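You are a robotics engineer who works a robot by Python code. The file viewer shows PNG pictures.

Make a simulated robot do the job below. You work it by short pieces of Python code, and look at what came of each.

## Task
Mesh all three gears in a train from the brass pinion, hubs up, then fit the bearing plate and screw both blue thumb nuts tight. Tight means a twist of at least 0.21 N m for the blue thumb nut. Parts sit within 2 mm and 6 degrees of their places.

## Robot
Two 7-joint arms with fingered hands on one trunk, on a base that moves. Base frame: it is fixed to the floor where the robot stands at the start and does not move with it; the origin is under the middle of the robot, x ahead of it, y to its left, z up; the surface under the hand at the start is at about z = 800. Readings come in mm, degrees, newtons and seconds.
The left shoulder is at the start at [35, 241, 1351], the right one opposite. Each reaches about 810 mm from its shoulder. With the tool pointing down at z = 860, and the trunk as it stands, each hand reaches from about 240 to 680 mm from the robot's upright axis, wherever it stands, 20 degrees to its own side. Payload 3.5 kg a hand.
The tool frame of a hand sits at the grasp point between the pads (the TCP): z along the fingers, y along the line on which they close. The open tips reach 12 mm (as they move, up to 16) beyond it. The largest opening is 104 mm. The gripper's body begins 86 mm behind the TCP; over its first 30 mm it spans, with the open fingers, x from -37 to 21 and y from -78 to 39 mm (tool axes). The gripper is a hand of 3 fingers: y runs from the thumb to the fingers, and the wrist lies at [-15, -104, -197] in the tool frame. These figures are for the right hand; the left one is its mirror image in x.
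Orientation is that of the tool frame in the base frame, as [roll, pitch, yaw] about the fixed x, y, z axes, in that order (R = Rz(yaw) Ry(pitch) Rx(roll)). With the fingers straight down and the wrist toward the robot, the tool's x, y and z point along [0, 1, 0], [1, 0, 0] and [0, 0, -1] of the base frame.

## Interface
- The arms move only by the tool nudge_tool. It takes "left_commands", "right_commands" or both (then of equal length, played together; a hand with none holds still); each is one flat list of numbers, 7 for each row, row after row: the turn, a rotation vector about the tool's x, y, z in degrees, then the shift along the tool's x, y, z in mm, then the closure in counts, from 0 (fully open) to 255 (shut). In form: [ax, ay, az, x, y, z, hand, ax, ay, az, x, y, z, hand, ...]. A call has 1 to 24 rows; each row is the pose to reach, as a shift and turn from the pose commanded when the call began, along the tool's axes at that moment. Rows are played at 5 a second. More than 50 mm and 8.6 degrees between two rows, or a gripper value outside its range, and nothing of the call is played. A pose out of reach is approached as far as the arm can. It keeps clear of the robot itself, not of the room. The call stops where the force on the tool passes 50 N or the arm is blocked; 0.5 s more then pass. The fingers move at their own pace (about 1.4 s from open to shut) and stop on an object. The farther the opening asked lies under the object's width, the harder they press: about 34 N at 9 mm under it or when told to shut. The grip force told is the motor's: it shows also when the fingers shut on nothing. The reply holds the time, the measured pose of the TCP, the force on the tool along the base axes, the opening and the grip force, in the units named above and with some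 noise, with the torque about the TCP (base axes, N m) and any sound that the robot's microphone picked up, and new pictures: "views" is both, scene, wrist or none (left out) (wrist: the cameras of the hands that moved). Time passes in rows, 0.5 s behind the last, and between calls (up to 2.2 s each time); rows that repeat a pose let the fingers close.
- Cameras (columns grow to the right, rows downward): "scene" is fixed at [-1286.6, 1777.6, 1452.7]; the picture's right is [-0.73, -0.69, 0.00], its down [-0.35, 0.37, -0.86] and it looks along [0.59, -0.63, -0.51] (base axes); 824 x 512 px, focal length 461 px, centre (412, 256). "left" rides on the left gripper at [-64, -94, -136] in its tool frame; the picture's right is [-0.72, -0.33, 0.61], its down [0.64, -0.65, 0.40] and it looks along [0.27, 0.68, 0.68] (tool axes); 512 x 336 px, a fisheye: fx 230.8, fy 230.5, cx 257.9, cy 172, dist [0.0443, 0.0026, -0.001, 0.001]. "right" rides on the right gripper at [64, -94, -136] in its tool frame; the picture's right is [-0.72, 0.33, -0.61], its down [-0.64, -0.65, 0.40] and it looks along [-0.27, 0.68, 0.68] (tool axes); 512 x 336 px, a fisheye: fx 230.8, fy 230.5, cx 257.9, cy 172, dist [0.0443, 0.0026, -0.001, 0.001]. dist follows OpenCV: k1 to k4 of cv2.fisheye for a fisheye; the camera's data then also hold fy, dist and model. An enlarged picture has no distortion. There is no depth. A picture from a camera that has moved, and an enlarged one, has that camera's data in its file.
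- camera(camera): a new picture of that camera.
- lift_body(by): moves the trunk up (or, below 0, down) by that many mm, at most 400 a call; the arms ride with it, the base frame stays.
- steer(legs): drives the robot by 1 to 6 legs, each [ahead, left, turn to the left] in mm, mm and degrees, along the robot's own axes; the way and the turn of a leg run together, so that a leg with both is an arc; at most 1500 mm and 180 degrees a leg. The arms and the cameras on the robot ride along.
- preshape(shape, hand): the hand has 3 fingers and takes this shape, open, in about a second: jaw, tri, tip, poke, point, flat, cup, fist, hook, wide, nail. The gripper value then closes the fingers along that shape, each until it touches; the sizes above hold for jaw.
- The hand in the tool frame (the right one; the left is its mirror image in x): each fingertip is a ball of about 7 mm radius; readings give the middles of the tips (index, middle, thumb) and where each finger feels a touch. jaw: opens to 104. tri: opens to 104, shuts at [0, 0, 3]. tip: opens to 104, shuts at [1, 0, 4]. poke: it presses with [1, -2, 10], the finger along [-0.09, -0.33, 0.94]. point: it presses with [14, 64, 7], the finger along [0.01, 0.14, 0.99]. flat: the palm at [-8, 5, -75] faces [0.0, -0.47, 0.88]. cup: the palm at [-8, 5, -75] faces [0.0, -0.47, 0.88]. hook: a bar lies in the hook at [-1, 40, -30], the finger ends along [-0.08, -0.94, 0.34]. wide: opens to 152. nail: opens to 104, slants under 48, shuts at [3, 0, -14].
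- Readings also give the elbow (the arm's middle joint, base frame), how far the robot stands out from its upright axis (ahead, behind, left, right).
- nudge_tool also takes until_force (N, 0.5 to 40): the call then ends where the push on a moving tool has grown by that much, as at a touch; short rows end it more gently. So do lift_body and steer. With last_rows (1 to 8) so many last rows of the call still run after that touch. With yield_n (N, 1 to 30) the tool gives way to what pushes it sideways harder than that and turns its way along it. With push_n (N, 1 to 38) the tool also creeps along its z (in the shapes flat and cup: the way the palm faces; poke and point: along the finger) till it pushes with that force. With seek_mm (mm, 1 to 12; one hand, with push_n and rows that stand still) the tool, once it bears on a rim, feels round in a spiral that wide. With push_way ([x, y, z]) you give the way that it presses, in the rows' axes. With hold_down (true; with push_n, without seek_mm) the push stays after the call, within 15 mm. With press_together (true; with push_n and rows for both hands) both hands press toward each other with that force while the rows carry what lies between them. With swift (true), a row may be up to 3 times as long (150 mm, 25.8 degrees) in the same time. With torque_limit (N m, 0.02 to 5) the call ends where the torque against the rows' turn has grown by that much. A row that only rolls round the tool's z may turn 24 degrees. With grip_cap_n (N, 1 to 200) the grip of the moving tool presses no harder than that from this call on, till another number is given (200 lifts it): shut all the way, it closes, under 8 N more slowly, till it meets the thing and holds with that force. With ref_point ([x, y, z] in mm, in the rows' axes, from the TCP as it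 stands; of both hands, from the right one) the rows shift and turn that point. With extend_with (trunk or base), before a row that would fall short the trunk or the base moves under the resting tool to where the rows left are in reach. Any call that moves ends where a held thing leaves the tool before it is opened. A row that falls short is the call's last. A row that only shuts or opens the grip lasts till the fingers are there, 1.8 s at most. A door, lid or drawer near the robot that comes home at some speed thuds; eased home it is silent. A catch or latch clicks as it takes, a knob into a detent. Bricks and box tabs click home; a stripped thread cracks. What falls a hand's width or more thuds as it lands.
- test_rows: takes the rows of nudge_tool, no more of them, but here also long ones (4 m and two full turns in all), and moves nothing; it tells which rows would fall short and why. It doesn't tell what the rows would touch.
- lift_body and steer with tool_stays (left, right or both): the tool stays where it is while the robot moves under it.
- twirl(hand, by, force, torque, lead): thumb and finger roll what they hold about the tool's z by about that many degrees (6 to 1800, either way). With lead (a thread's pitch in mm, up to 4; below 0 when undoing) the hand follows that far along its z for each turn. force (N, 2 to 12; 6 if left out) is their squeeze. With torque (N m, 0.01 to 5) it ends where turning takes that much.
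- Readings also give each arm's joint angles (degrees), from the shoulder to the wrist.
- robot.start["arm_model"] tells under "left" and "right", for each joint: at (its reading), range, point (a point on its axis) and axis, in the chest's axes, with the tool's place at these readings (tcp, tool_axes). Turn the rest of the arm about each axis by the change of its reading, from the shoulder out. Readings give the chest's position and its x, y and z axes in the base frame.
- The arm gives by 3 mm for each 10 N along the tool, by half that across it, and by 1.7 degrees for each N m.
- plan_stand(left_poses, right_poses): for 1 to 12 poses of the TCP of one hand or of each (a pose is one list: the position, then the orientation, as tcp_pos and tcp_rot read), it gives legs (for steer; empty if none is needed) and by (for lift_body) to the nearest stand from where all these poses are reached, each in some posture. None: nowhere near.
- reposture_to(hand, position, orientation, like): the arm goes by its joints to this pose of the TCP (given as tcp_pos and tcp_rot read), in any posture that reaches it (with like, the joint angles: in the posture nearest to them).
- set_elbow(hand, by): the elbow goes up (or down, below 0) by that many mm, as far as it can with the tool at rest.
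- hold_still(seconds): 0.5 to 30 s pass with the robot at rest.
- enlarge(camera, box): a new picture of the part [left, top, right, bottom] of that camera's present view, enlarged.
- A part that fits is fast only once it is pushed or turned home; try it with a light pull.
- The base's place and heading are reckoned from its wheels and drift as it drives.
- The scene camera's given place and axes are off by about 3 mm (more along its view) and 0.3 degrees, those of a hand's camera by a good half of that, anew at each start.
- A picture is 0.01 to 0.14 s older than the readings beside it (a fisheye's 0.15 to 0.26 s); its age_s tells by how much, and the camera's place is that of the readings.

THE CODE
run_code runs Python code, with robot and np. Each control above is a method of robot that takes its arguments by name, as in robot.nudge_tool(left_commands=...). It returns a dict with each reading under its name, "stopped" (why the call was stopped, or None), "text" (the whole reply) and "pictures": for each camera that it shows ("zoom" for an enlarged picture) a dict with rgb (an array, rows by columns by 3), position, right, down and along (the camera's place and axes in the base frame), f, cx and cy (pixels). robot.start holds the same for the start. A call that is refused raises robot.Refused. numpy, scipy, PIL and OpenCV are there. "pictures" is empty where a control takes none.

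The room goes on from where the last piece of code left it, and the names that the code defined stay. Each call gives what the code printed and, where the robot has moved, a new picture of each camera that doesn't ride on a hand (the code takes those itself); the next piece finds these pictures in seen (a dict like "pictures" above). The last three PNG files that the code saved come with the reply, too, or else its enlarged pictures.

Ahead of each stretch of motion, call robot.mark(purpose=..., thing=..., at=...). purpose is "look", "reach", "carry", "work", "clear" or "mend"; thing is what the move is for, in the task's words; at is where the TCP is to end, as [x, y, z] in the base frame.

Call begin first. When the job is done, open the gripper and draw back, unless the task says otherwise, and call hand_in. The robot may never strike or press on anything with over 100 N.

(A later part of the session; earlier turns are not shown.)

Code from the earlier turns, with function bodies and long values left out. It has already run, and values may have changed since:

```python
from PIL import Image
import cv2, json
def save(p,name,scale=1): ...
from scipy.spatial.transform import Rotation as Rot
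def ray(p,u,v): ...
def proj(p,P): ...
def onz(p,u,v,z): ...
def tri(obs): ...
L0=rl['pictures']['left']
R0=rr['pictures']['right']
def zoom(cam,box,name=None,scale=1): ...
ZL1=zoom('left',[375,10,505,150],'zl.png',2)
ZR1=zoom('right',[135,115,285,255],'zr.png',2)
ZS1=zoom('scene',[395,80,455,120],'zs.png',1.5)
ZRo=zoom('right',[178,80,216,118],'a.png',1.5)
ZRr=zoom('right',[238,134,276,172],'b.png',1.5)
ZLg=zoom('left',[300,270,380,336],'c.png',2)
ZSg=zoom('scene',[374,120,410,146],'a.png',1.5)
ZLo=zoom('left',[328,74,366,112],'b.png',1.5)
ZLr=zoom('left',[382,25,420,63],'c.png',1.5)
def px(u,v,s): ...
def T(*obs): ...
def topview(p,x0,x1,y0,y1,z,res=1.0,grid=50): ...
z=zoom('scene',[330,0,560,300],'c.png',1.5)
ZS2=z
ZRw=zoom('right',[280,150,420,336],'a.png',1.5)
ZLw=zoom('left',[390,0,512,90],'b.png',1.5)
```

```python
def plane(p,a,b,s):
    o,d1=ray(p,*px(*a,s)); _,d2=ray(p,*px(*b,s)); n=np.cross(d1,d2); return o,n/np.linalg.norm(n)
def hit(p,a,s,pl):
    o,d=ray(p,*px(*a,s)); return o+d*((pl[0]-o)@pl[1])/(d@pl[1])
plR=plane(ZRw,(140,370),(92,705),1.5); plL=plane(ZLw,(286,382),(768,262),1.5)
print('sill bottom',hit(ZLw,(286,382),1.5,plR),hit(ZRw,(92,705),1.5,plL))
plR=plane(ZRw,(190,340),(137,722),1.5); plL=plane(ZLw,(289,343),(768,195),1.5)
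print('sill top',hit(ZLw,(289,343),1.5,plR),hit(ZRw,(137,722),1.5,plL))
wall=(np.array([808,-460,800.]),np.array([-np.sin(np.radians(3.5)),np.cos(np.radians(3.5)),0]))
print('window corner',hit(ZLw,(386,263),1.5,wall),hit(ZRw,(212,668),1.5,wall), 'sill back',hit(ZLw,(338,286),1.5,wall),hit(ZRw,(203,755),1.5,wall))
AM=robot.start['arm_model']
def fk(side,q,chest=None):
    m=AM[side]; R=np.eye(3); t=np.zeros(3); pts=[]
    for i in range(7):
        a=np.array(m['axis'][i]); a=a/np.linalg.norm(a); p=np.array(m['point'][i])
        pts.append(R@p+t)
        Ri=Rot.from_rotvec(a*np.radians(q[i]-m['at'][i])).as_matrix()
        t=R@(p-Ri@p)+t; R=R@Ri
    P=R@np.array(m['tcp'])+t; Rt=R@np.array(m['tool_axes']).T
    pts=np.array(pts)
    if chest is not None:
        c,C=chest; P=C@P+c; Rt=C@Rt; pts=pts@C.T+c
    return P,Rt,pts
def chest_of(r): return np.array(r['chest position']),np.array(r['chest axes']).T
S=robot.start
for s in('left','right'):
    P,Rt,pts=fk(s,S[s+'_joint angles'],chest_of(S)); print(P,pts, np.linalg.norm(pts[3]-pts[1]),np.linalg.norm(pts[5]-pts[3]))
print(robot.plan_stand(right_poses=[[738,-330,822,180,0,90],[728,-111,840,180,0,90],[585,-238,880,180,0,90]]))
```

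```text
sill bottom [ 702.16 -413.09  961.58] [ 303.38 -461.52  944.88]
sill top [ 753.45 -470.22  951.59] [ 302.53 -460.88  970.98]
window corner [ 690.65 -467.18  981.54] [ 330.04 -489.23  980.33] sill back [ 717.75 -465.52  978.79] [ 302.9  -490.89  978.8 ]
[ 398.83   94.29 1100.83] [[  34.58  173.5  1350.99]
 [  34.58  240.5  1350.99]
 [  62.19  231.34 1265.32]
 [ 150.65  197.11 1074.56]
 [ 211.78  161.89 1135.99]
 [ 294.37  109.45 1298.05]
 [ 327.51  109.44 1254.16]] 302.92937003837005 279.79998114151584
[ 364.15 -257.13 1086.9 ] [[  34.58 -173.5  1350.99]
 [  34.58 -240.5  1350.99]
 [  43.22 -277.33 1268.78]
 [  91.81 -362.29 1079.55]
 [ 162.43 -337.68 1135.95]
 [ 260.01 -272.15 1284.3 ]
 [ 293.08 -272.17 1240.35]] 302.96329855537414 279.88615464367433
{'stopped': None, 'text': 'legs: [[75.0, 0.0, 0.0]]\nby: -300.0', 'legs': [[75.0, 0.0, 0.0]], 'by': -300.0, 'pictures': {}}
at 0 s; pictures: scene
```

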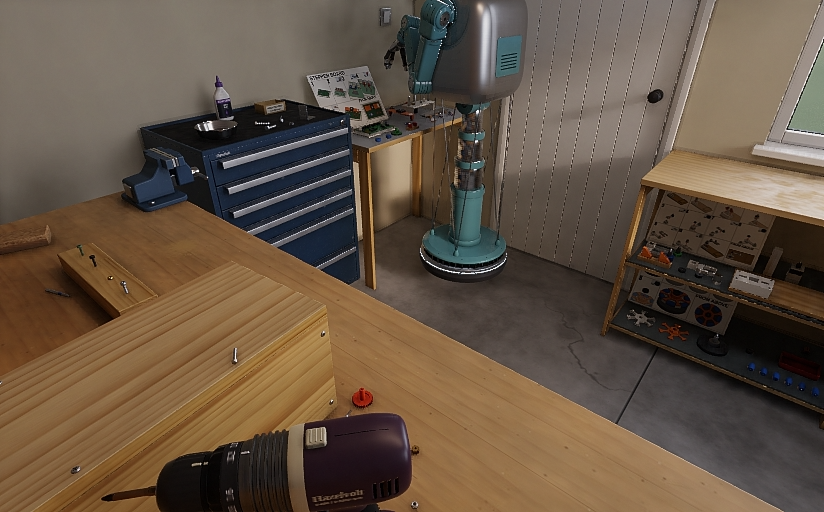

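```python
from scipy.optimize import least_squares
def Rdown(az):   # tool z down, tool y at azimuth az (deg)
    a=np.radians(az); y=np.array([np.cos(a),np.sin(a),0]); z=np.array([0,0,-1.]); return np.stack([np.cross(y,z),y,z],1)
def Rz(a): return Rot.from_euler('z',a,degrees=True).as_matrix()
def stand(x,y,h,dz):
    c,C=chest_of(S); return (Rz(h)@c+np.array([x,y,dz]),Rz(h)@C)
def ik(side,P,R,chest,q0=None,w=0.02,qref=None):
    rg=np.array(AM[side]['range']); q0=np.array(q0 if q0 is not None else AM[side]['at'],float); q0=np.clip(q0,rg[:,0]+1e-3,rg[:,1]-1e-3)
    qr=q0 if qref is None else np.array(qref)
    def f(q):
        p,r,_=fk(side,q,chest)
        return np.r_[p-P,np.degrees(Rot.from_matrix(r@R.T).as_rotvec())*3,w*(q-qr)]
    s=least_squares(f,q0,bounds=(rg[:,0],rg[:,1]),xtol=1e-4,ftol=1e-4)
    e=np.linalg.norm(s.fun[:6]); pts=fk(side,s.x,chest)[2]
    return s.x,e,pts[3],pts[5]
def show(name,side,P,az,ch,q0=None):
    q,e,el,wr=ik(side,np.array(P,float),Rdown(az),ch,q0)
    print(f'{name:10s}{side:6s} az {az:5.0f} err {e:5.1f} q {np.round(q)} elbow {np.round(el)} wrist {np.round(wr)}'); return q
for st in [(120,0,0,-100),(110,-20,-8,-140),(125,-30,0,-120)]:
    print(st); ch=stand(*st)
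    show('orange','right',[732,-111,838],10,ch); show('s1','right',[585,-238,890],4,ch); show('s1 up','right',[585,-238,960],4,ch)
    show('red','right',[740,-330,817],-5,ch); show('s3','right',[583,-311,890],4,ch)
    show('s2','left',[575,-275,890],-45,ch); show('s2 up','left',[575,-275,950],-45,ch)
    show('green','left',[351,156,830],-30,ch); show('nut1','left',[330,232,812],-20,ch); show('nut2','left',[325,300,812],0,ch)
    show('studA','left',[572,-175,915],-45,ch); show('studB','left',[586,-356,915],-50,ch)
print(onz(ZSg,*px(287,519,1.5),820.6))
```

```text
(120, 0, 0, -100)
orange    right  az    10 err   0.0 q [ 41.  -0. -22.  59.   7. -60.  10.] elbow [ 365. -228. 1033.] wrist [ 632. -144. 1035.]
s1        right  az     4 err   0.0 q [ 13.  20. -11. 114.  15. -83.  14.] elbow [ 237. -336.  975.] wrist [ 482. -260. 1087.]
s1 up     right  az     4 err   0.0 q [ 21.  20. -10. 120.  18. -96.  15.] elbow [ 272. -340.  990.] wrist [ 482. -260. 1157.]
red       right  az    -5 err   0.0 q [ 40.  16.  -9.  54.  16. -54.   4.] elbow [ 356. -317. 1038.] wrist [ 635. -336. 1014.]
s3        right  az     4 err   0.0 q [ 10.  25.  -1. 111.  24. -80.   6.] elbow [ 222. -369.  985.] wrist [ 480. -333. 1087.]
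s2        left   az   -45 err  23.8 q [ 66. -23. -90.  48.  42. -45.  39.] elbow [ 393.   96. 1132.] wrist [ 500. -157. 1080.]
s2 up     left   az   -45 err  17.5 q [ 75. -23. -90.  52.  50. -51.  40.] elbow [ 409.   96. 1171.] wrist [ 504. -165. 1141.]
green     left   az   -30 err   0.0 q [-28.  31. -22. 140.   8. -63.   9.] elbow [  44.  388. 1011.] wrist [ 268.  221. 1027.]
nut1      left   az   -20 err   0.0 q [-45.  28.  -3. 139.  14. -51.   3.] elbow [ -22.  380. 1048.] wrist [ 237.  282. 1009.]
nut2      left   az     0 err   0.0 q [-49.  14.  12. 138.  16. -51.   3.] elbow [ -56.  319. 1048.] wrist [ 221.  315. 1009.]
studA     left   az   -45 err   0.0 q [ 36. -23. -40.  72.   5. -74.   2.] elbow [ 323.  106. 1039.] wrist [ 509.  -90. 1112.]
studB     left   az   -50 err  78.3 q [ 67. -23. -90.  50.  40. -34.  39.] elbow [ 395.   96. 1136.] wrist [ 494. -161. 1087.]
(110, -20, -8, -140)
orange    right  az    10 err   0.1 q [ 53. -13. -23.  42.   5. -56.   8.] elbow [ 363. -220. 1048.] wrist [ 632. -144. 1035.]
s1        right  az     4 err   0.0 q [ 26.  11. -20. 107.  13. -89.  13.] elbow [ 248. -331.  950.] wrist [ 482. -260. 1087.]
s1 up     right  az     4 err   0.0 q [  34.   10.  -19.  111.   16. -101.   14.] elbow [ 284. -334.  973.] wrist [ 482. -260. 1157.]
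red       right  az    -5 err   0.1 q [ 53.   5. -14.  40.  12. -53.   3.] elbow [ 357. -317. 1042.] wrist [ 635. -336. 1014.]
s3        right  az     4 err   0.0 q [ 25.  18. -12. 106.  21. -87.   6.] elbow [ 235. -369.  956.] wrist [ 480. -333. 1087.]
s2        left   az   -45 err   0.0 q [ 51. -23. -47.  56.  12. -68.  17.] elbow [ 370.   48. 1046.] wrist [ 512. -190. 1087.]
s2 up     left   az   -45 err   0.0 q [ 56. -23. -47.  61.  15. -77.  19.] elbow [ 385.   46. 1067.] wrist [ 512. -190. 1147.]
green     left   az   -30 err  26.5 q [-38.  47. -10. 144.  15. -51.  23.] elbow [  95.  445. 1035.] wrist [ 284.  241. 1003.]
nut1      left   az   -20 err  11.0 q [-58.  24.  14. 144.  28. -46.  -2.] elbow [ -25.  373. 1052.] wrist [238. 293. 998.]
nut2      left   az     0 err   3.9 q [-55.   3.  29. 144.  32. -54.  -8.] elbow [ -56.  277. 1029.] wrist [ 220.  319. 1006.]
studA     left   az   -45 err   0.0 q [ 34. -18. -31.  87.   3. -86.  -0.] elbow [331.  84. 984.] wrist [ 509.  -90. 1112.]
studB     left   az   -50 err  31.3 q [ 77. -23. -90.  42.  55. -44.  34.] elbow [ 412.   35. 1139.] wrist [ 515. -222. 1101.]
(125, -30, 0, -120)
orange    right  az    10 err   0.0 q [ 42.  -3. -24.  62.   5. -64.  14.] elbow [ 371. -245. 1016.] wrist [ 632. -144. 1035.]
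s1        right  az     4 err   0.0 q [ 16.  17. -15. 117.  12. -89.  17.] elbow [ 253. -353.  955.] wrist [ 482. -260. 1087.]
s1 up     right  az     4 err   0.0 q [  24.   17.  -14.  122.   15. -102.   18.] elbow [ 294. -353.  972.] wrist [ 482. -260. 1157.]
red       right  az    -5 err   0.0 q [ 38.  14. -11.  62.  13. -60.   9.] elbow [ 355. -340. 1010.] wrist [ 635. -336. 1014.]
s3        right  az     4 err   0.0 q [ 12.  24.  -4. 116.  21. -85.  10.] elbow [ 235. -390.  963.] wrist [ 480. -333. 1087.]
s2        left   az   -45 err   0.9 q [ 68. -23. -86.  49.  44. -53.  35.] elbow [ 403.   66. 1122.] wrist [ 511. -189. 1087.]
s2 up     left   az   -45 err   0.2 q [ 67. -23. -72.  56.  37. -65.  30.] elbow [ 405.   67. 1125.] wrist [ 512. -190. 1147.]
green     left   az   -30 err   3.4 q [-35.  27.  -9. 144.  18. -64.  -3.] elbow [ 20. 345. 998.] wrist [ 270.  223. 1024.]
nut1      left   az   -20 err   0.0 q [-48.  19.  10. 142.  28. -55. -14.] elbow [ -40.  315. 1029.] wrist [ 237.  282. 1009.]
nut2      left   az     0 err   0.0 q [-48.   6.  24. 140.  29. -57. -12.] elbow [ -53.  256. 1020.] wrist [ 221.  315. 1009.]
studA     left   az   -45 err   0.0 q [ 32. -22. -35.  82.   3. -81.  -3.] elbow [ 315.   81. 1006.] wrist [ 509.  -90. 1112.]
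studB     left   az   -50 err  53.2 q [ 71. -23. -90.  51.  46. -40.  36.] elbow [ 407.   66. 1132.] wrist [ 506. -193. 1093.]
[328.45 307.15 820.6 ]
at 0 s; pictures: none, as the robot has not moved
```

```python
def zoomat(cam,raw,P,half=19,name=None,scale=2):
    u,v=proj(raw,P); u=np.clip(u,half,511-half); v=np.clip(v,half,335-half)
    return zoom(cam,[u-half,v-half,u+half,v+half],name,scale)
ZR_a=zoomat('right',R0,[578,-205,880],19,'a.png')
ZR_b=zoomat('right',R0,[582,-312,880],19,'b.png')
ZL_a=zoomat('left',L0,[578,-205,880],19,'c.png')
```

```text
at 0 s; pictures: a.png, b.png, c.png
```

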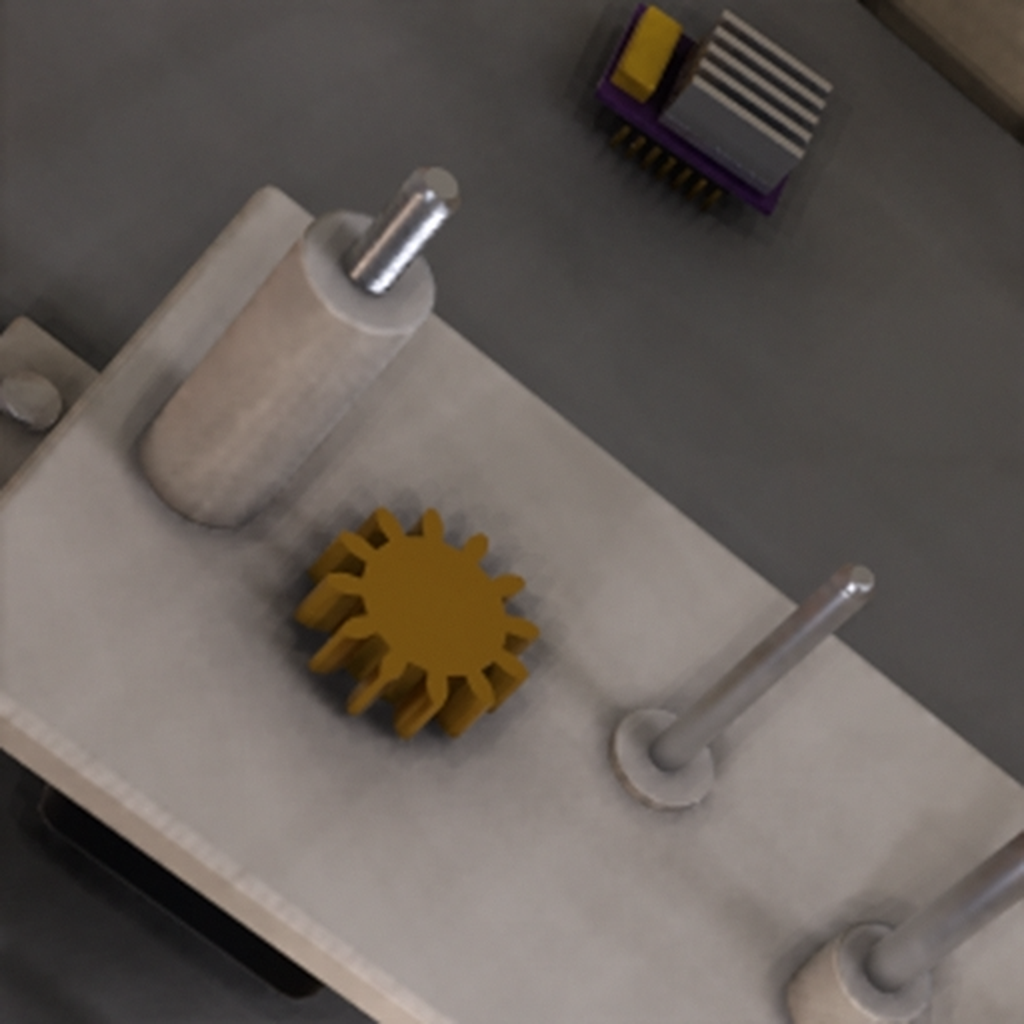

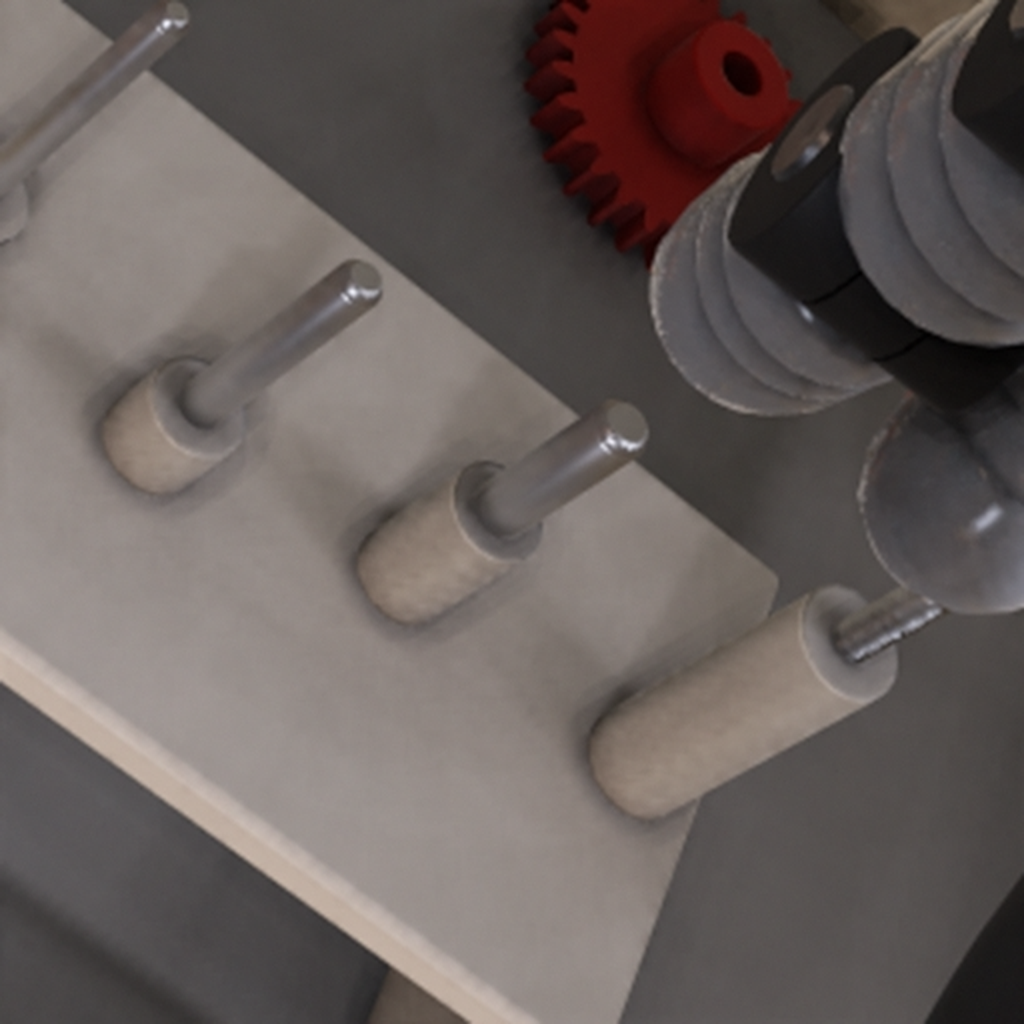

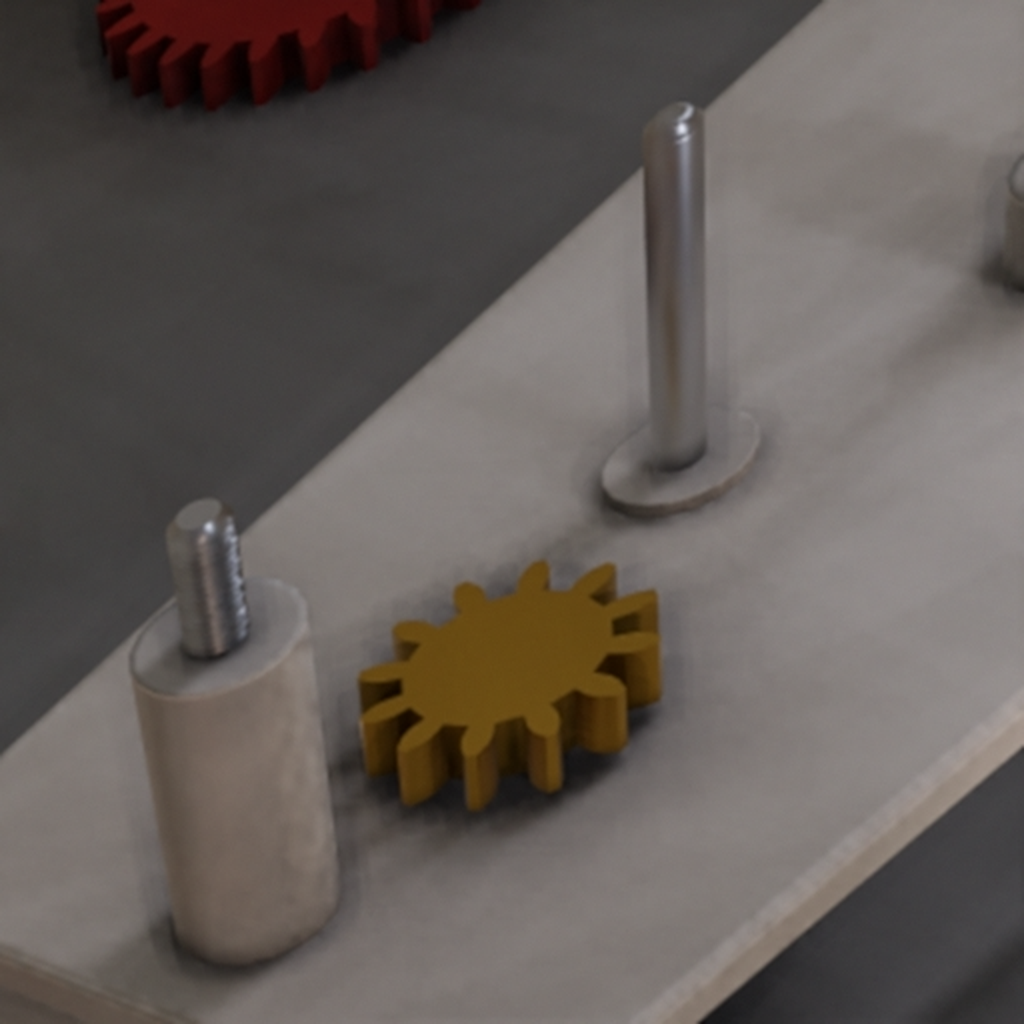

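```python
ZL_b=zoomat('left',L0,[582,-312,880],19,'a.png')
ZR_p1=zoomat('right',R0,[463,-210,820],19,'b.png')
ZR_p2=zoomat('right',R0,[468,-322,820],19,'c.png')
ZL_p1=zoomat('left',L0,[463,-210,820],19); ZL_p2=zoomat('left',L0,[468,-322,820],19)
```

```text
at 0 s; pictures: a.png, b.png, c.png
```

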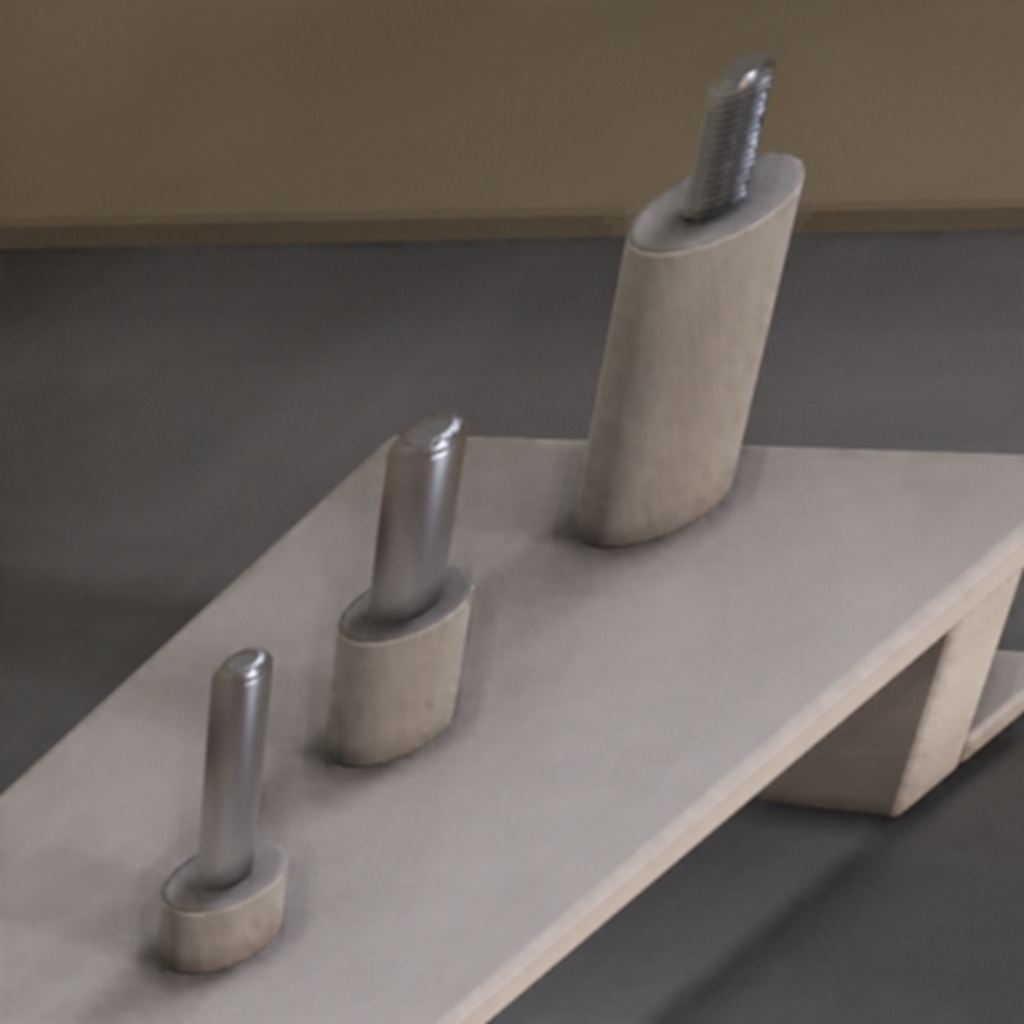

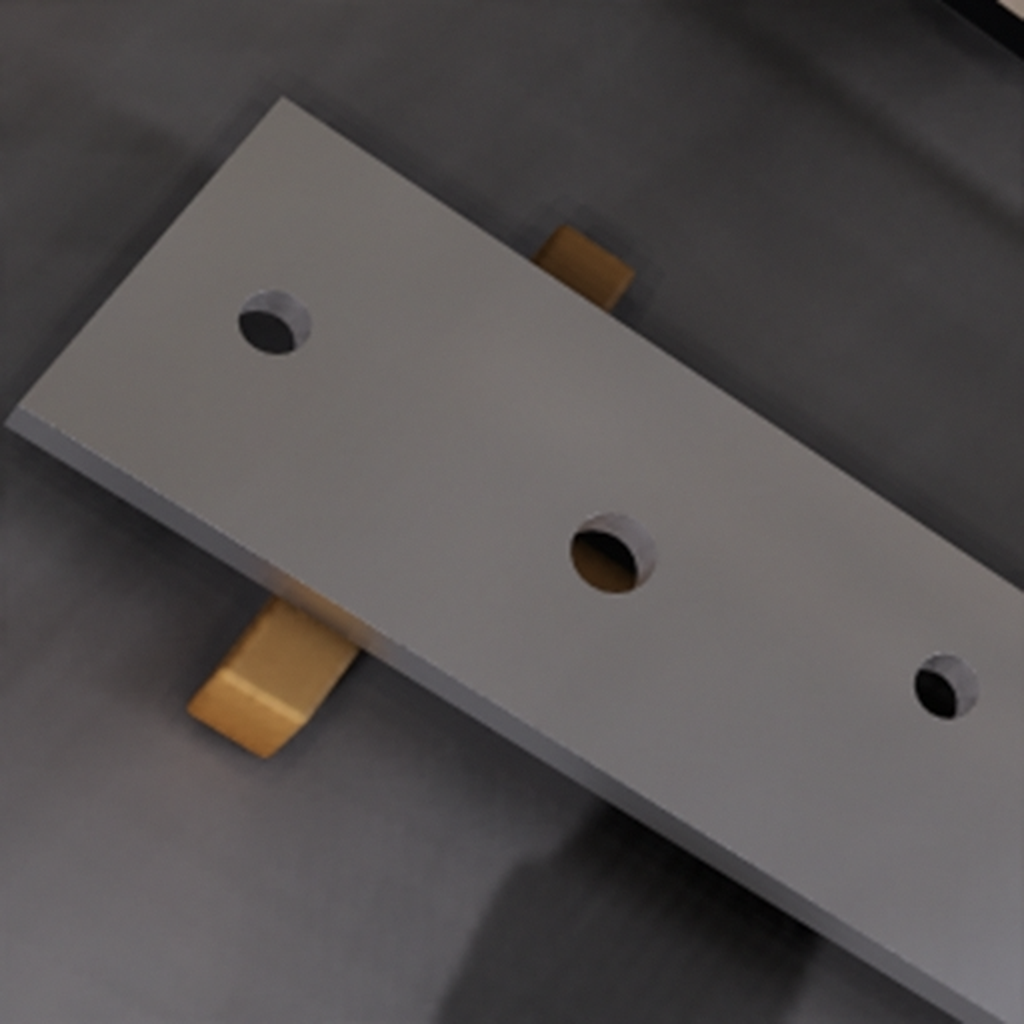

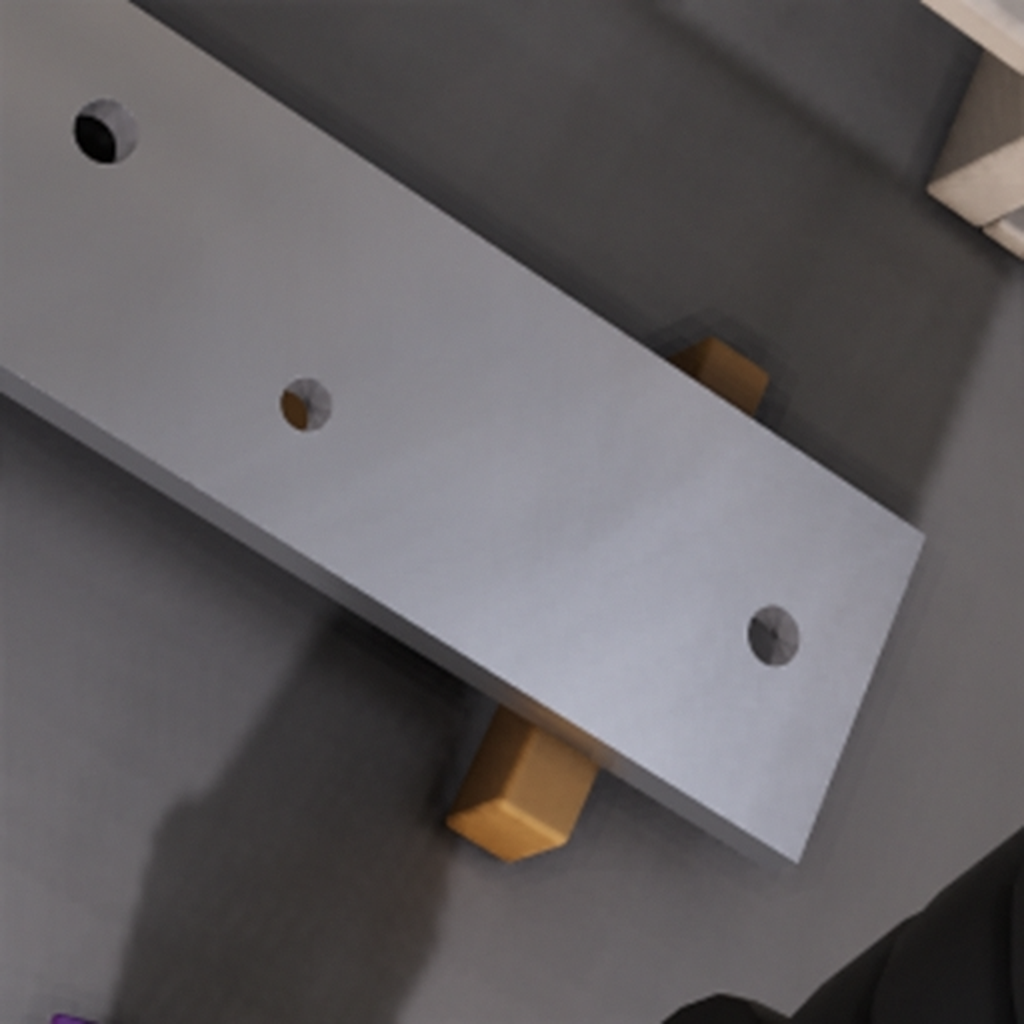

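```python
for z in (ZR_a,ZR_b,ZR_p1,ZR_p2,ZL_a,ZL_b): print(z['position'],np.array(z['along']).round(4).tolist())
for n,a,b in [('studA top',(ZR_a,438,184),(ZL_a,198,514)),('postA top',(ZR_a,368,272),(ZL_a,219,637)),('pinion',(ZR_a,434,607),(ZL_a,509,657)),
 ('s1 top',(ZR_a,860,576),(ZL_a,677,113)),('s1 collar',(ZR_a,665,757),(ZL_a,680,458)),
 ('s2 top',(ZR_b,364,276),(ZL_b,243,660)),('s2 collar',(ZR_b,198,406),(ZL_b,225,877)),
 ('s3 top',(ZR_b,627,420),(ZL_b,430,429)),('s3 collar',(ZR_b,498,511),(ZL_b,407,604)),('postB top',(ZR_b,850,644),(ZL_b,716,203))]:
    print(n,T(a+(2,),b+(2,)))
print('studB top', onz(ZL_b,*px(741,70,2),912))
# plate holes at z=822
for n,p,a in [('hA',ZR_p1,(275,321)),('h1',ZR_p1,(613,552)),('h2',ZR_p1,(946,686)),('h2',ZR_p2,(105,131)),('h3',ZR_p2,(306,404)),('hB',ZR_p2,(774,635)),('c1',ZR_p1,(283,97)),('c2',ZR_p1,(19,405)),('c3',ZR_p2,(924,537)),('c4',ZR_p2,(799,863))]:
    print(n,onz(p,*px(*a,2),822))
print('corner',T((ZL1,395,600,2),(ZS1,392,400,1.5)))
pl=plane(ZL1,(395,10),(395,600),2); print(hit(ZS1,(392,400),1.5,pl),hit(ZS1,(392,280),1.5,pl))
print('cabinet',onz(ZS2,*px(400,712,1.5),30)); 
print('base rods',onz(ZS2,*px(585,600,1.5),170),onz(ZS2,*px(647,655,1.5),170),onz(ZS2,*px(752,627,1.5),170))
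```

```text
[ 269.1 -193.2 1222.1] [0.6832, -0.269, -0.6788]
[ 269.1 -193.2 1222.1] [0.6832, -0.269, -0.6788]
[ 269.1 -193.2 1222.1] [0.6832, -0.269, -0.6788]
[ 269.1 -193.2 1222.1] [0.6832, -0.269, -0.6788]
[ 304.2   31.2 1235.8] [0.6837, 0.269, -0.6783]
[ 304.2   31.2 1235.8] [0.6837, 0.269, -0.6783]
studA top (array([ 575.77, -175.07,  915.39]), [0.96, 0.96])
postA top (array([ 575.63, -175.18,  897.65]), [0.84, 0.84])
pinion (array([ 573.34, -205.08,  863.97]), [0.91, 0.91])
s1 top (array([ 586.49, -238.36,  902.16]), [0.77, 0.77])
s1 collar (array([ 587.13, -238.6 ,  854.23]), [0.75, 0.75])
s2 top (array([ 575.06, -274.42,  901.66]), [0.79, 0.79])
s2 collar (array([ 575.05, -274.48,  864.23]), [0.68, 0.68])
s3 top (array([ 585.42, -311.75,  901.91]), [0.55, 0.55])
s3 collar (array([ 585.6 , -312.23,  874.07]), [0.63, 0.63])
postB top (array([ 587.82, -354.51,  896.05]), [0.66, 0.66])
studB top [ 590.31 -356.66  912.  ]
hA [ 460.99 -178.28  822.  ]
h1 [ 462.49 -219.89  822.  ]
h2 [ 472.98 -257.49  822.  ]
h2 [ 472.97 -257.47  822.  ]
h3 [ 461.02 -293.65  822.  ]
hB [ 472.27 -357.1   822.  ]
c1 [ 481.84 -163.16  822.  ]
c2 [ 438.13 -166.02  822.  ]
c3 [ 494.53 -369.37  822.  ]
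c4 [ 451.36 -372.52  822.  ]
corner (array([ 824.05, -466.92,  805.3 ]), [3.6, 3.6])
[ 941.41 -586.18  770.25] [ 947.17 -592.21  809.63]
cabinet [422.21 401.65  30.  ]
base rods [302.29 -72.92 170.  ] [ 38.64  25.77 170.  ] [ -54.19 -232.35  170.  ]
at 0 s; pictures: none, as the robot has not moved
```

```python
def overlay(p,polys,name,scale=2,pts=None,gain=1.0):
    im=np.array(Image.fromarray(p['rgb']).resize((int(p['rgb'].shape[1]*scale),int(p['rgb'].shape[0]*scale)),Image.LANCZOS))
    if gain!=1: im=np.clip(im*gain,0,255).astype(np.uint8)
    cols=[(255,255,0),(0,255,255),(255,0,255),(0,255,0),(255,128,0),(255,255,255)]
    for i,P in enumerate(polys):
        uv=(proj(p,np.array(P,float))+0.5)*scale-0.5
        cv2.polylines(im,[np.round(uv*16).astype(np.int32)],False,cols[i%6],1,cv2.LINE_AA,4)
    for P in (pts or []):
        uv=(proj(p,np.array(P,float))+0.5)*scale-0.5; cv2.drawMarker(im,tuple(int(round(x)) for x in uv),(0,255,0),cv2.MARKER_CROSS,9,1)
    Image.fromarray(im).save(name); return im
def circ(c,r,R=np.eye(3),n=60):
    t=np.linspace(0,2*np.pi,n); return np.array(c)+np.stack([r*np.cos(t),r*np.sin(t),0*t],1)@R.T
def rect(x0,x1,y0,y1,z): return [[x0,y0,z],[x1,y0,z],[x1,y1,z],[x0,y1,z],[x0,y0,z]]
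overlay(ZS2,[circ([0,0,0],240),circ([0,0,100],240),[[0,0,0],[0,0,1400]],rect(-150,150,-175,175,1000),circ([0,0,170],190),circ([0,0,800],60)],'a.png',1.5,pts=[S['left_elbow'],S['left_tcp_pos']])
print({k:v for k,v in ZS2.items() if k!='rgb'})
```

```text
{'position': array([-1286.6,  1777.6,  1452.7]), 'right': array([-0.73, -0.69,  0.  ]), 'down': array([-0.35,  0.37, -0.86]), 'along': array([ 0.59, -0.63, -0.51]), 'f': 787.0, 'cx': 355.7, 'cy': 436.9, 'age_s': 0.041}
at 0 s; pictures: a.png
```

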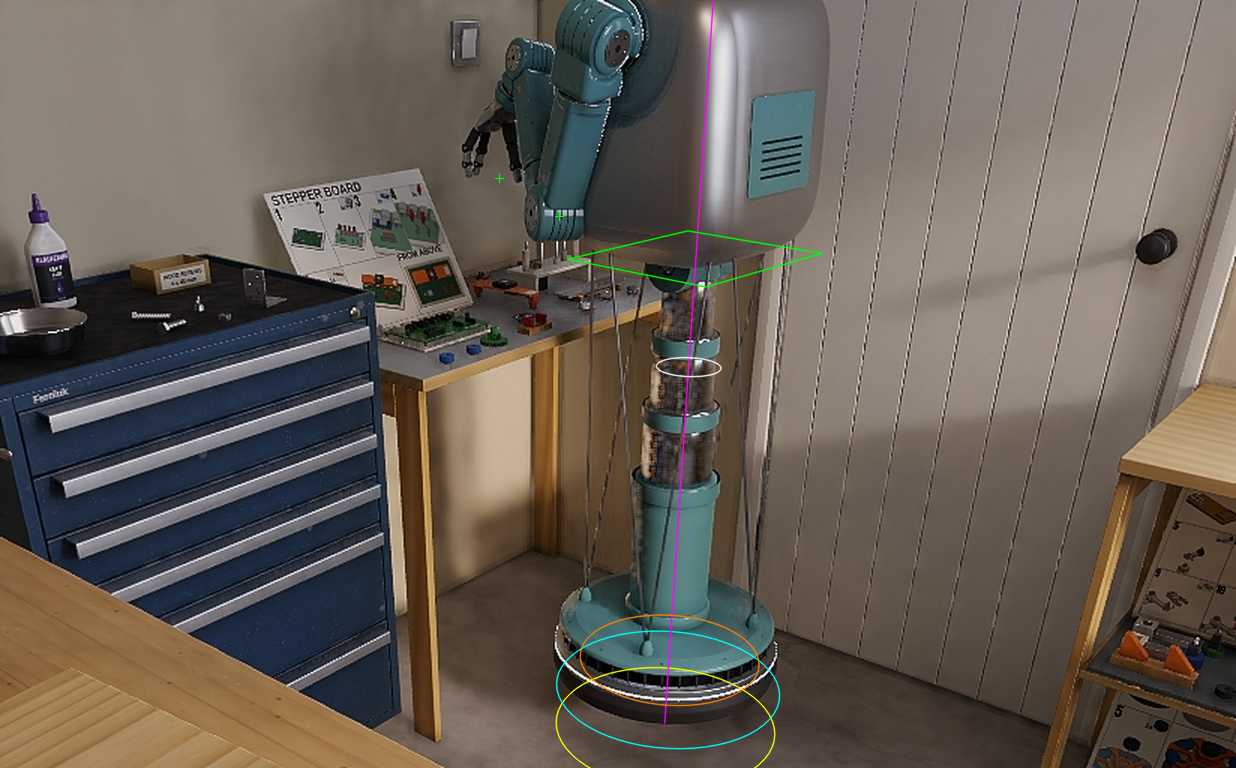

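```python
pl=plane(L0,(355,485),(410,670),2); print('cab',hit(ZS2,(375,295),1.5,pl),hit(ZS2,(215,255),1.5,pl))
for st in [(70,40,30,-60),(70,20,35,0),(75,60,35,-50)]:
    print(st); ch=stand(*st); print('shoulder',fk('right',AM['right']['at'],ch)[2][1])
    show('orange','right',[732,-111,838],10,ch); show('s1','right',[585,-238,890],4,ch); show('s1 up','right',[585,-238,960],4,ch)
    show('red','right',[740,-330,817],-5,ch); show('s3','right',[583,-311,890],4,ch)
    show('green','right',[351,156,830],60,ch); show('nut1','right',[330,232,812],65,ch); show('nut2','right',[328,307,812],70,ch)
    show('studA','right',[572,-175,915],0,ch); show('studB','right',[586,-356,915],-15,ch)
    q=show('plate place','right',[581,-266,900],4,ch)
    for az,P in [(-30,[550,-266,940]),(-60,[520,-266,940]),(-90,[480,-266,930]),(-120,[467,-267,900]),(-150,[467,-267,870]),(-176,[467,-267,860]),(-176,[467,-267,820])]:
        q=show('plate','right',P,az,ch,q)
```

```text
cab [418.28 396.48 931.4 ] [863.   439.07 944.48]
(70, 40, 30, -60)
shoulder [ 220.2  -150.99 1290.99]
orange    right  az    10 err   0.0 q [ 15.  28.   5.  79.  18. -59.  13.] elbow [ 366. -231. 1038.] wrist [ 632. -144. 1035.]
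s1        right  az     4 err   0.0 q [-19.  20.  36. 118.  26. -71.   6.] elbow [ 211. -295. 1025.] wrist [ 482. -260. 1087.]
s1 up     right  az     4 err   0.0 q [-14.  22.  41. 126.  29. -87.   6.] elbow [ 238. -291. 1023.] wrist [ 482. -260. 1157.]
red       right  az    -5 err   0.0 q [  8.  39.  22.  60.  33. -47.   0.] elbow [ 362. -298. 1067.] wrist [ 635. -336. 1014.]
s3        right  az     4 err   0.0 q [-20.  21.  48. 111.  36. -70.  -7.] elbow [ 207. -305. 1030.] wrist [ 480. -333. 1087.]
green     right  az    60 err   0.0 q [ -6.  13. -40. 118.  -4. -67.  14.] elbow [ 228. -207.  993.] wrist [ 312.   58. 1027.]
nut1      right  az    65 err   0.0 q [  2.   3. -46. 103.  -6. -64.  13.] elbow [ 234. -140.  989.] wrist [ 300.  131. 1009.]
nut2      right  az    70 err   0.0 q [ 12.  -6. -48.  87.  -3. -61.  10.] elbow [ 250.  -70. 1000.] wrist [ 306.  204. 1009.]
studA     right  az     0 err   0.0 q [-16.  19.  25. 128.  14. -81.  21.] elbow [ 220. -280. 1017.] wrist [ 468. -190. 1112.]
studB     right  az   -15 err   0.0 q [-18.  21.  52. 113.  26. -76.   9.] elbow [ 218. -301. 1028.] wrist [ 481. -343. 1112.]
plate placeright  az     4 err   0.0 q [-20.  20.  42. 118.  30. -73.   1.] elbow [ 207. -298. 1026.] wrist [ 478. -288. 1097.]
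plate     right  az   -30 err   0.0 q [-11.   8.  40. 132.  -0. -93.  26.] elbow [ 209. -229.  998.] wrist [ 452. -227. 1137.]
plate     right  az   -60 err   0.0 q [  -5.    1.   35.  134.  -26. -104.   44.] elbow [ 217. -175.  989.] wrist [ 455. -183. 1137.]
plate     right  az   -90 err   0.0 q [   0.   -6.   35.  131.  -45. -114.   62.] elbow [ 223. -132.  989.] wrist [ 465. -162. 1127.]
plate     right  az  -120 err   0.1 q [  12.  -12.   45.  119.  -59. -115.   79.] elbow [ 260.  -77. 1000.] wrist [ 506. -169. 1097.]
plate     right  az  -150 err   0.0 q [  27.  -12.   62.  104.  -66. -115.  100.] elbow [ 320.  -47. 1025.] wrist [ 550. -202. 1067.]
plate     right  az  -176 err   0.0 q [  40.   -8.   79.   96.  -71. -115.  117.] elbow [ 377.  -42. 1055.] wrist [ 570. -245. 1057.]
plate     right  az  -176 err   0.0 q [  39.   -8.   82.   89.  -67. -110.  123.] elbow [ 372.  -49. 1050.] wrist [ 570. -245. 1017.]
(70, 20, 35, 0)
shoulder [ 236.27 -157.17 1350.99]
orange    right  az    10 err   0.0 q [ 11.  27.   6.  71.  16. -48.  15.] elbow [ 372. -232. 1091.] wrist [ 632. -144. 1035.]
s1        right  az     4 err   0.0 q [-25.  17.  34. 111.  23. -58.  10.] elbow [ 206. -306. 1089.] wrist [ 482. -260. 1087.]
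s1 up     right  az     4 err   0.0 q [-23.  17.  41. 123.  26. -73.   7.] elbow [ 214. -300. 1085.] wrist [ 482. -260. 1157.]
red       right  az    -5 err   0.0 q [  5.  38.  21.  49.  37. -35.  -1.] elbow [ 380. -295. 1122.] wrist [ 635. -336. 1014.]
s3        right  az     4 err   0.0 q [-27.  18.  45. 105.  35. -56.  -5.] elbow [ 201. -318. 1097.] wrist [ 480. -333. 1087.]
green     right  az    60 err   0.0 q [ -8.  11. -37. 106.  -8. -55.  17.] elbow [ 233. -209. 1053.] wrist [ 312.   58. 1027.]
nut1      right  az    65 err   0.0 q [  0.   1. -42.  90. -10. -52.  15.] elbow [ 238. -139. 1049.] wrist [ 300.  131. 1009.]
nut2      right  az    70 err   0.0 q [ 11.  -9. -43.  72.  -7. -48.  12.] elbow [ 254.  -66. 1063.] wrist [ 306.  204. 1009.]
studA     right  az     0 err   0.0 q [-23.  15.  25. 122.   9. -68.  24.] elbow [ 207. -287. 1079.] wrist [ 468. -190. 1112.]
studB     right  az   -15 err   0.0 q [-24.  16.  51. 108.  24. -63.  12.] elbow [ 205. -307. 1090.] wrist [ 481. -343. 1112.]
plate placeright  az     4 err   0.0 q [-27.  17.  39. 112.  28. -59.   4.] elbow [ 199. -310. 1092.] wrist [ 478. -288. 1097.]
plate     right  az   -30 err   0.0 q [-17.   0.  42. 127.  -4. -79.  28.] elbow [ 183. -221. 1060.] wrist [ 452. -227. 1137.]
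plate     right  az   -60 err   0.0 q [ -9.  -9.  41. 128. -29. -90.  47.] elbow [ 190. -152. 1052.] wrist [ 455. -183. 1137.]
plate     right  az   -90 err   0.0 q [ -1. -16.  43. 125. -46. -99.  67.] elbow [ 201. -104. 1055.] wrist [ 465. -162. 1127.]
plate     right  az  -120 err   0.0 q [   9.  -15.   51.  112.  -53. -107.   89.] elbow [ 244.  -80. 1058.] wrist [ 506. -169. 1097.]
plate     right  az  -150 err   0.0 q [  19.  -11.   63.   98.  -54. -113.  112.] elbow [ 300.  -75. 1066.] wrist [ 550. -202. 1067.]
plate     right  az  -176 err   0.0 q [  29.   -6.   78.   89.  -56. -115.  129.] elbow [ 351.  -72. 1084.] wrist [ 570. -245. 1057.]
plate     right  az  -176 err   0.0 q [  29.   -5.   80.   80.  -53. -109.  134.] elbow [ 352.  -81. 1082.] wrist [ 570. -245. 1017.]
(75, 60, 35, -50)
shoulder [ 241.27 -117.17 1300.99]
orange    right  az    10 err   0.0 q [  5.  30.  14.  83.  22. -57.  11.] elbow [ 364. -224. 1045.] wrist [ 632. -144. 1035.]
s1        right  az     4 err   0.0 q [-25.  16.  46. 117.  31. -68.   0.] elbow [ 206. -267. 1040.] wrist [ 482. -260. 1087.]
s1 up     right  az     4 err   0.0 q [-20.  17.  54. 126.  33. -84.  -0.] elbow [ 230. -260. 1034.] wrist [ 482. -260. 1157.]
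red       right  az    -5 err   0.0 q [ -1.  40.  32.  59.  39. -44.  -5.] elbow [ 368. -280. 1079.] wrist [ 635. -336. 1014.]
s3        right  az     4 err   0.0 q [-25.  17.  58. 108.  41. -68. -14.] elbow [ 210. -275. 1044.] wrist [ 480. -333. 1087.]
green     right  az    60 err   0.0 q [-13.  18. -36. 122.  -6. -63.  17.] elbow [ 237. -211. 1013.] wrist [ 312.   58. 1027.]
nut1      right  az    65 err   0.0 q [ -3.   9. -44. 108.  -8. -62.  16.] elbow [ 248. -144.  999.] wrist [ 300.  131. 1009.]
nut2      right  az    70 err   0.0 q [  6.  -1. -45.  94.  -5. -61.  12.] elbow [ 260.  -72. 1002.] wrist [ 306.  204. 1009.]
studA     right  az     0 err   0.0 q [-24.  14.  37. 129.  18. -76.  15.] elbow [ 207. -252. 1032.] wrist [ 468. -190. 1112.]
studB     right  az   -15 err   0.0 q [-23.  18.  62. 110.  30. -73.   3.] elbow [ 219. -273. 1042.] wrist [ 481. -343. 1112.]
plate placeright  az     4 err   0.0 q [-25.  16.  52. 116.  36. -70.  -5.] elbow [ 204. -268. 1041.] wrist [ 478. -288. 1097.]
plate     right  az   -30 err   0.0 q [-16.   4.  53. 132.   5. -88.  21.] elbow [ 204. -196. 1011.] wrist [ 452. -227. 1137.]
plate     right  az   -60 err   0.0 q [ -8.  -4.  49. 135. -22. -98.  39.] elbow [ 215. -137. 1000.] wrist [ 455. -183. 1137.]
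plate     right  az   -90 err   0.0 q [  -1.  -10.   49.  133.  -42. -107.   57.] elbow [226. -92. 999.] wrist [ 465. -162. 1127.]
plate     right  az  -120 err   0.0 q [   8.  -10.   54.  121.  -52. -114.   78.] elbow [ 263.  -67. 1003.] wrist [ 506. -169. 1097.]
plate     right  az  -150 err   0.0 q [  23.   -8.   69.  106.  -60. -115.   98.] elbow [ 326.  -40. 1021.] wrist [ 550. -202. 1067.]
plate     right  az  -176 err   0.0 q [  35.   -3.   84.   97.  -67. -115.  114.] elbow [ 387.  -33. 1049.] wrist [ 570. -245. 1057.]
plate     right  az  -176 err   0.0 q [  34.   -2.   87.   90.  -64. -110.  120.] elbow [ 383.  -38. 1045.] wrist [ 570. -245. 1017.]
at 0 s; pictures: none, as the robot has not moved
```

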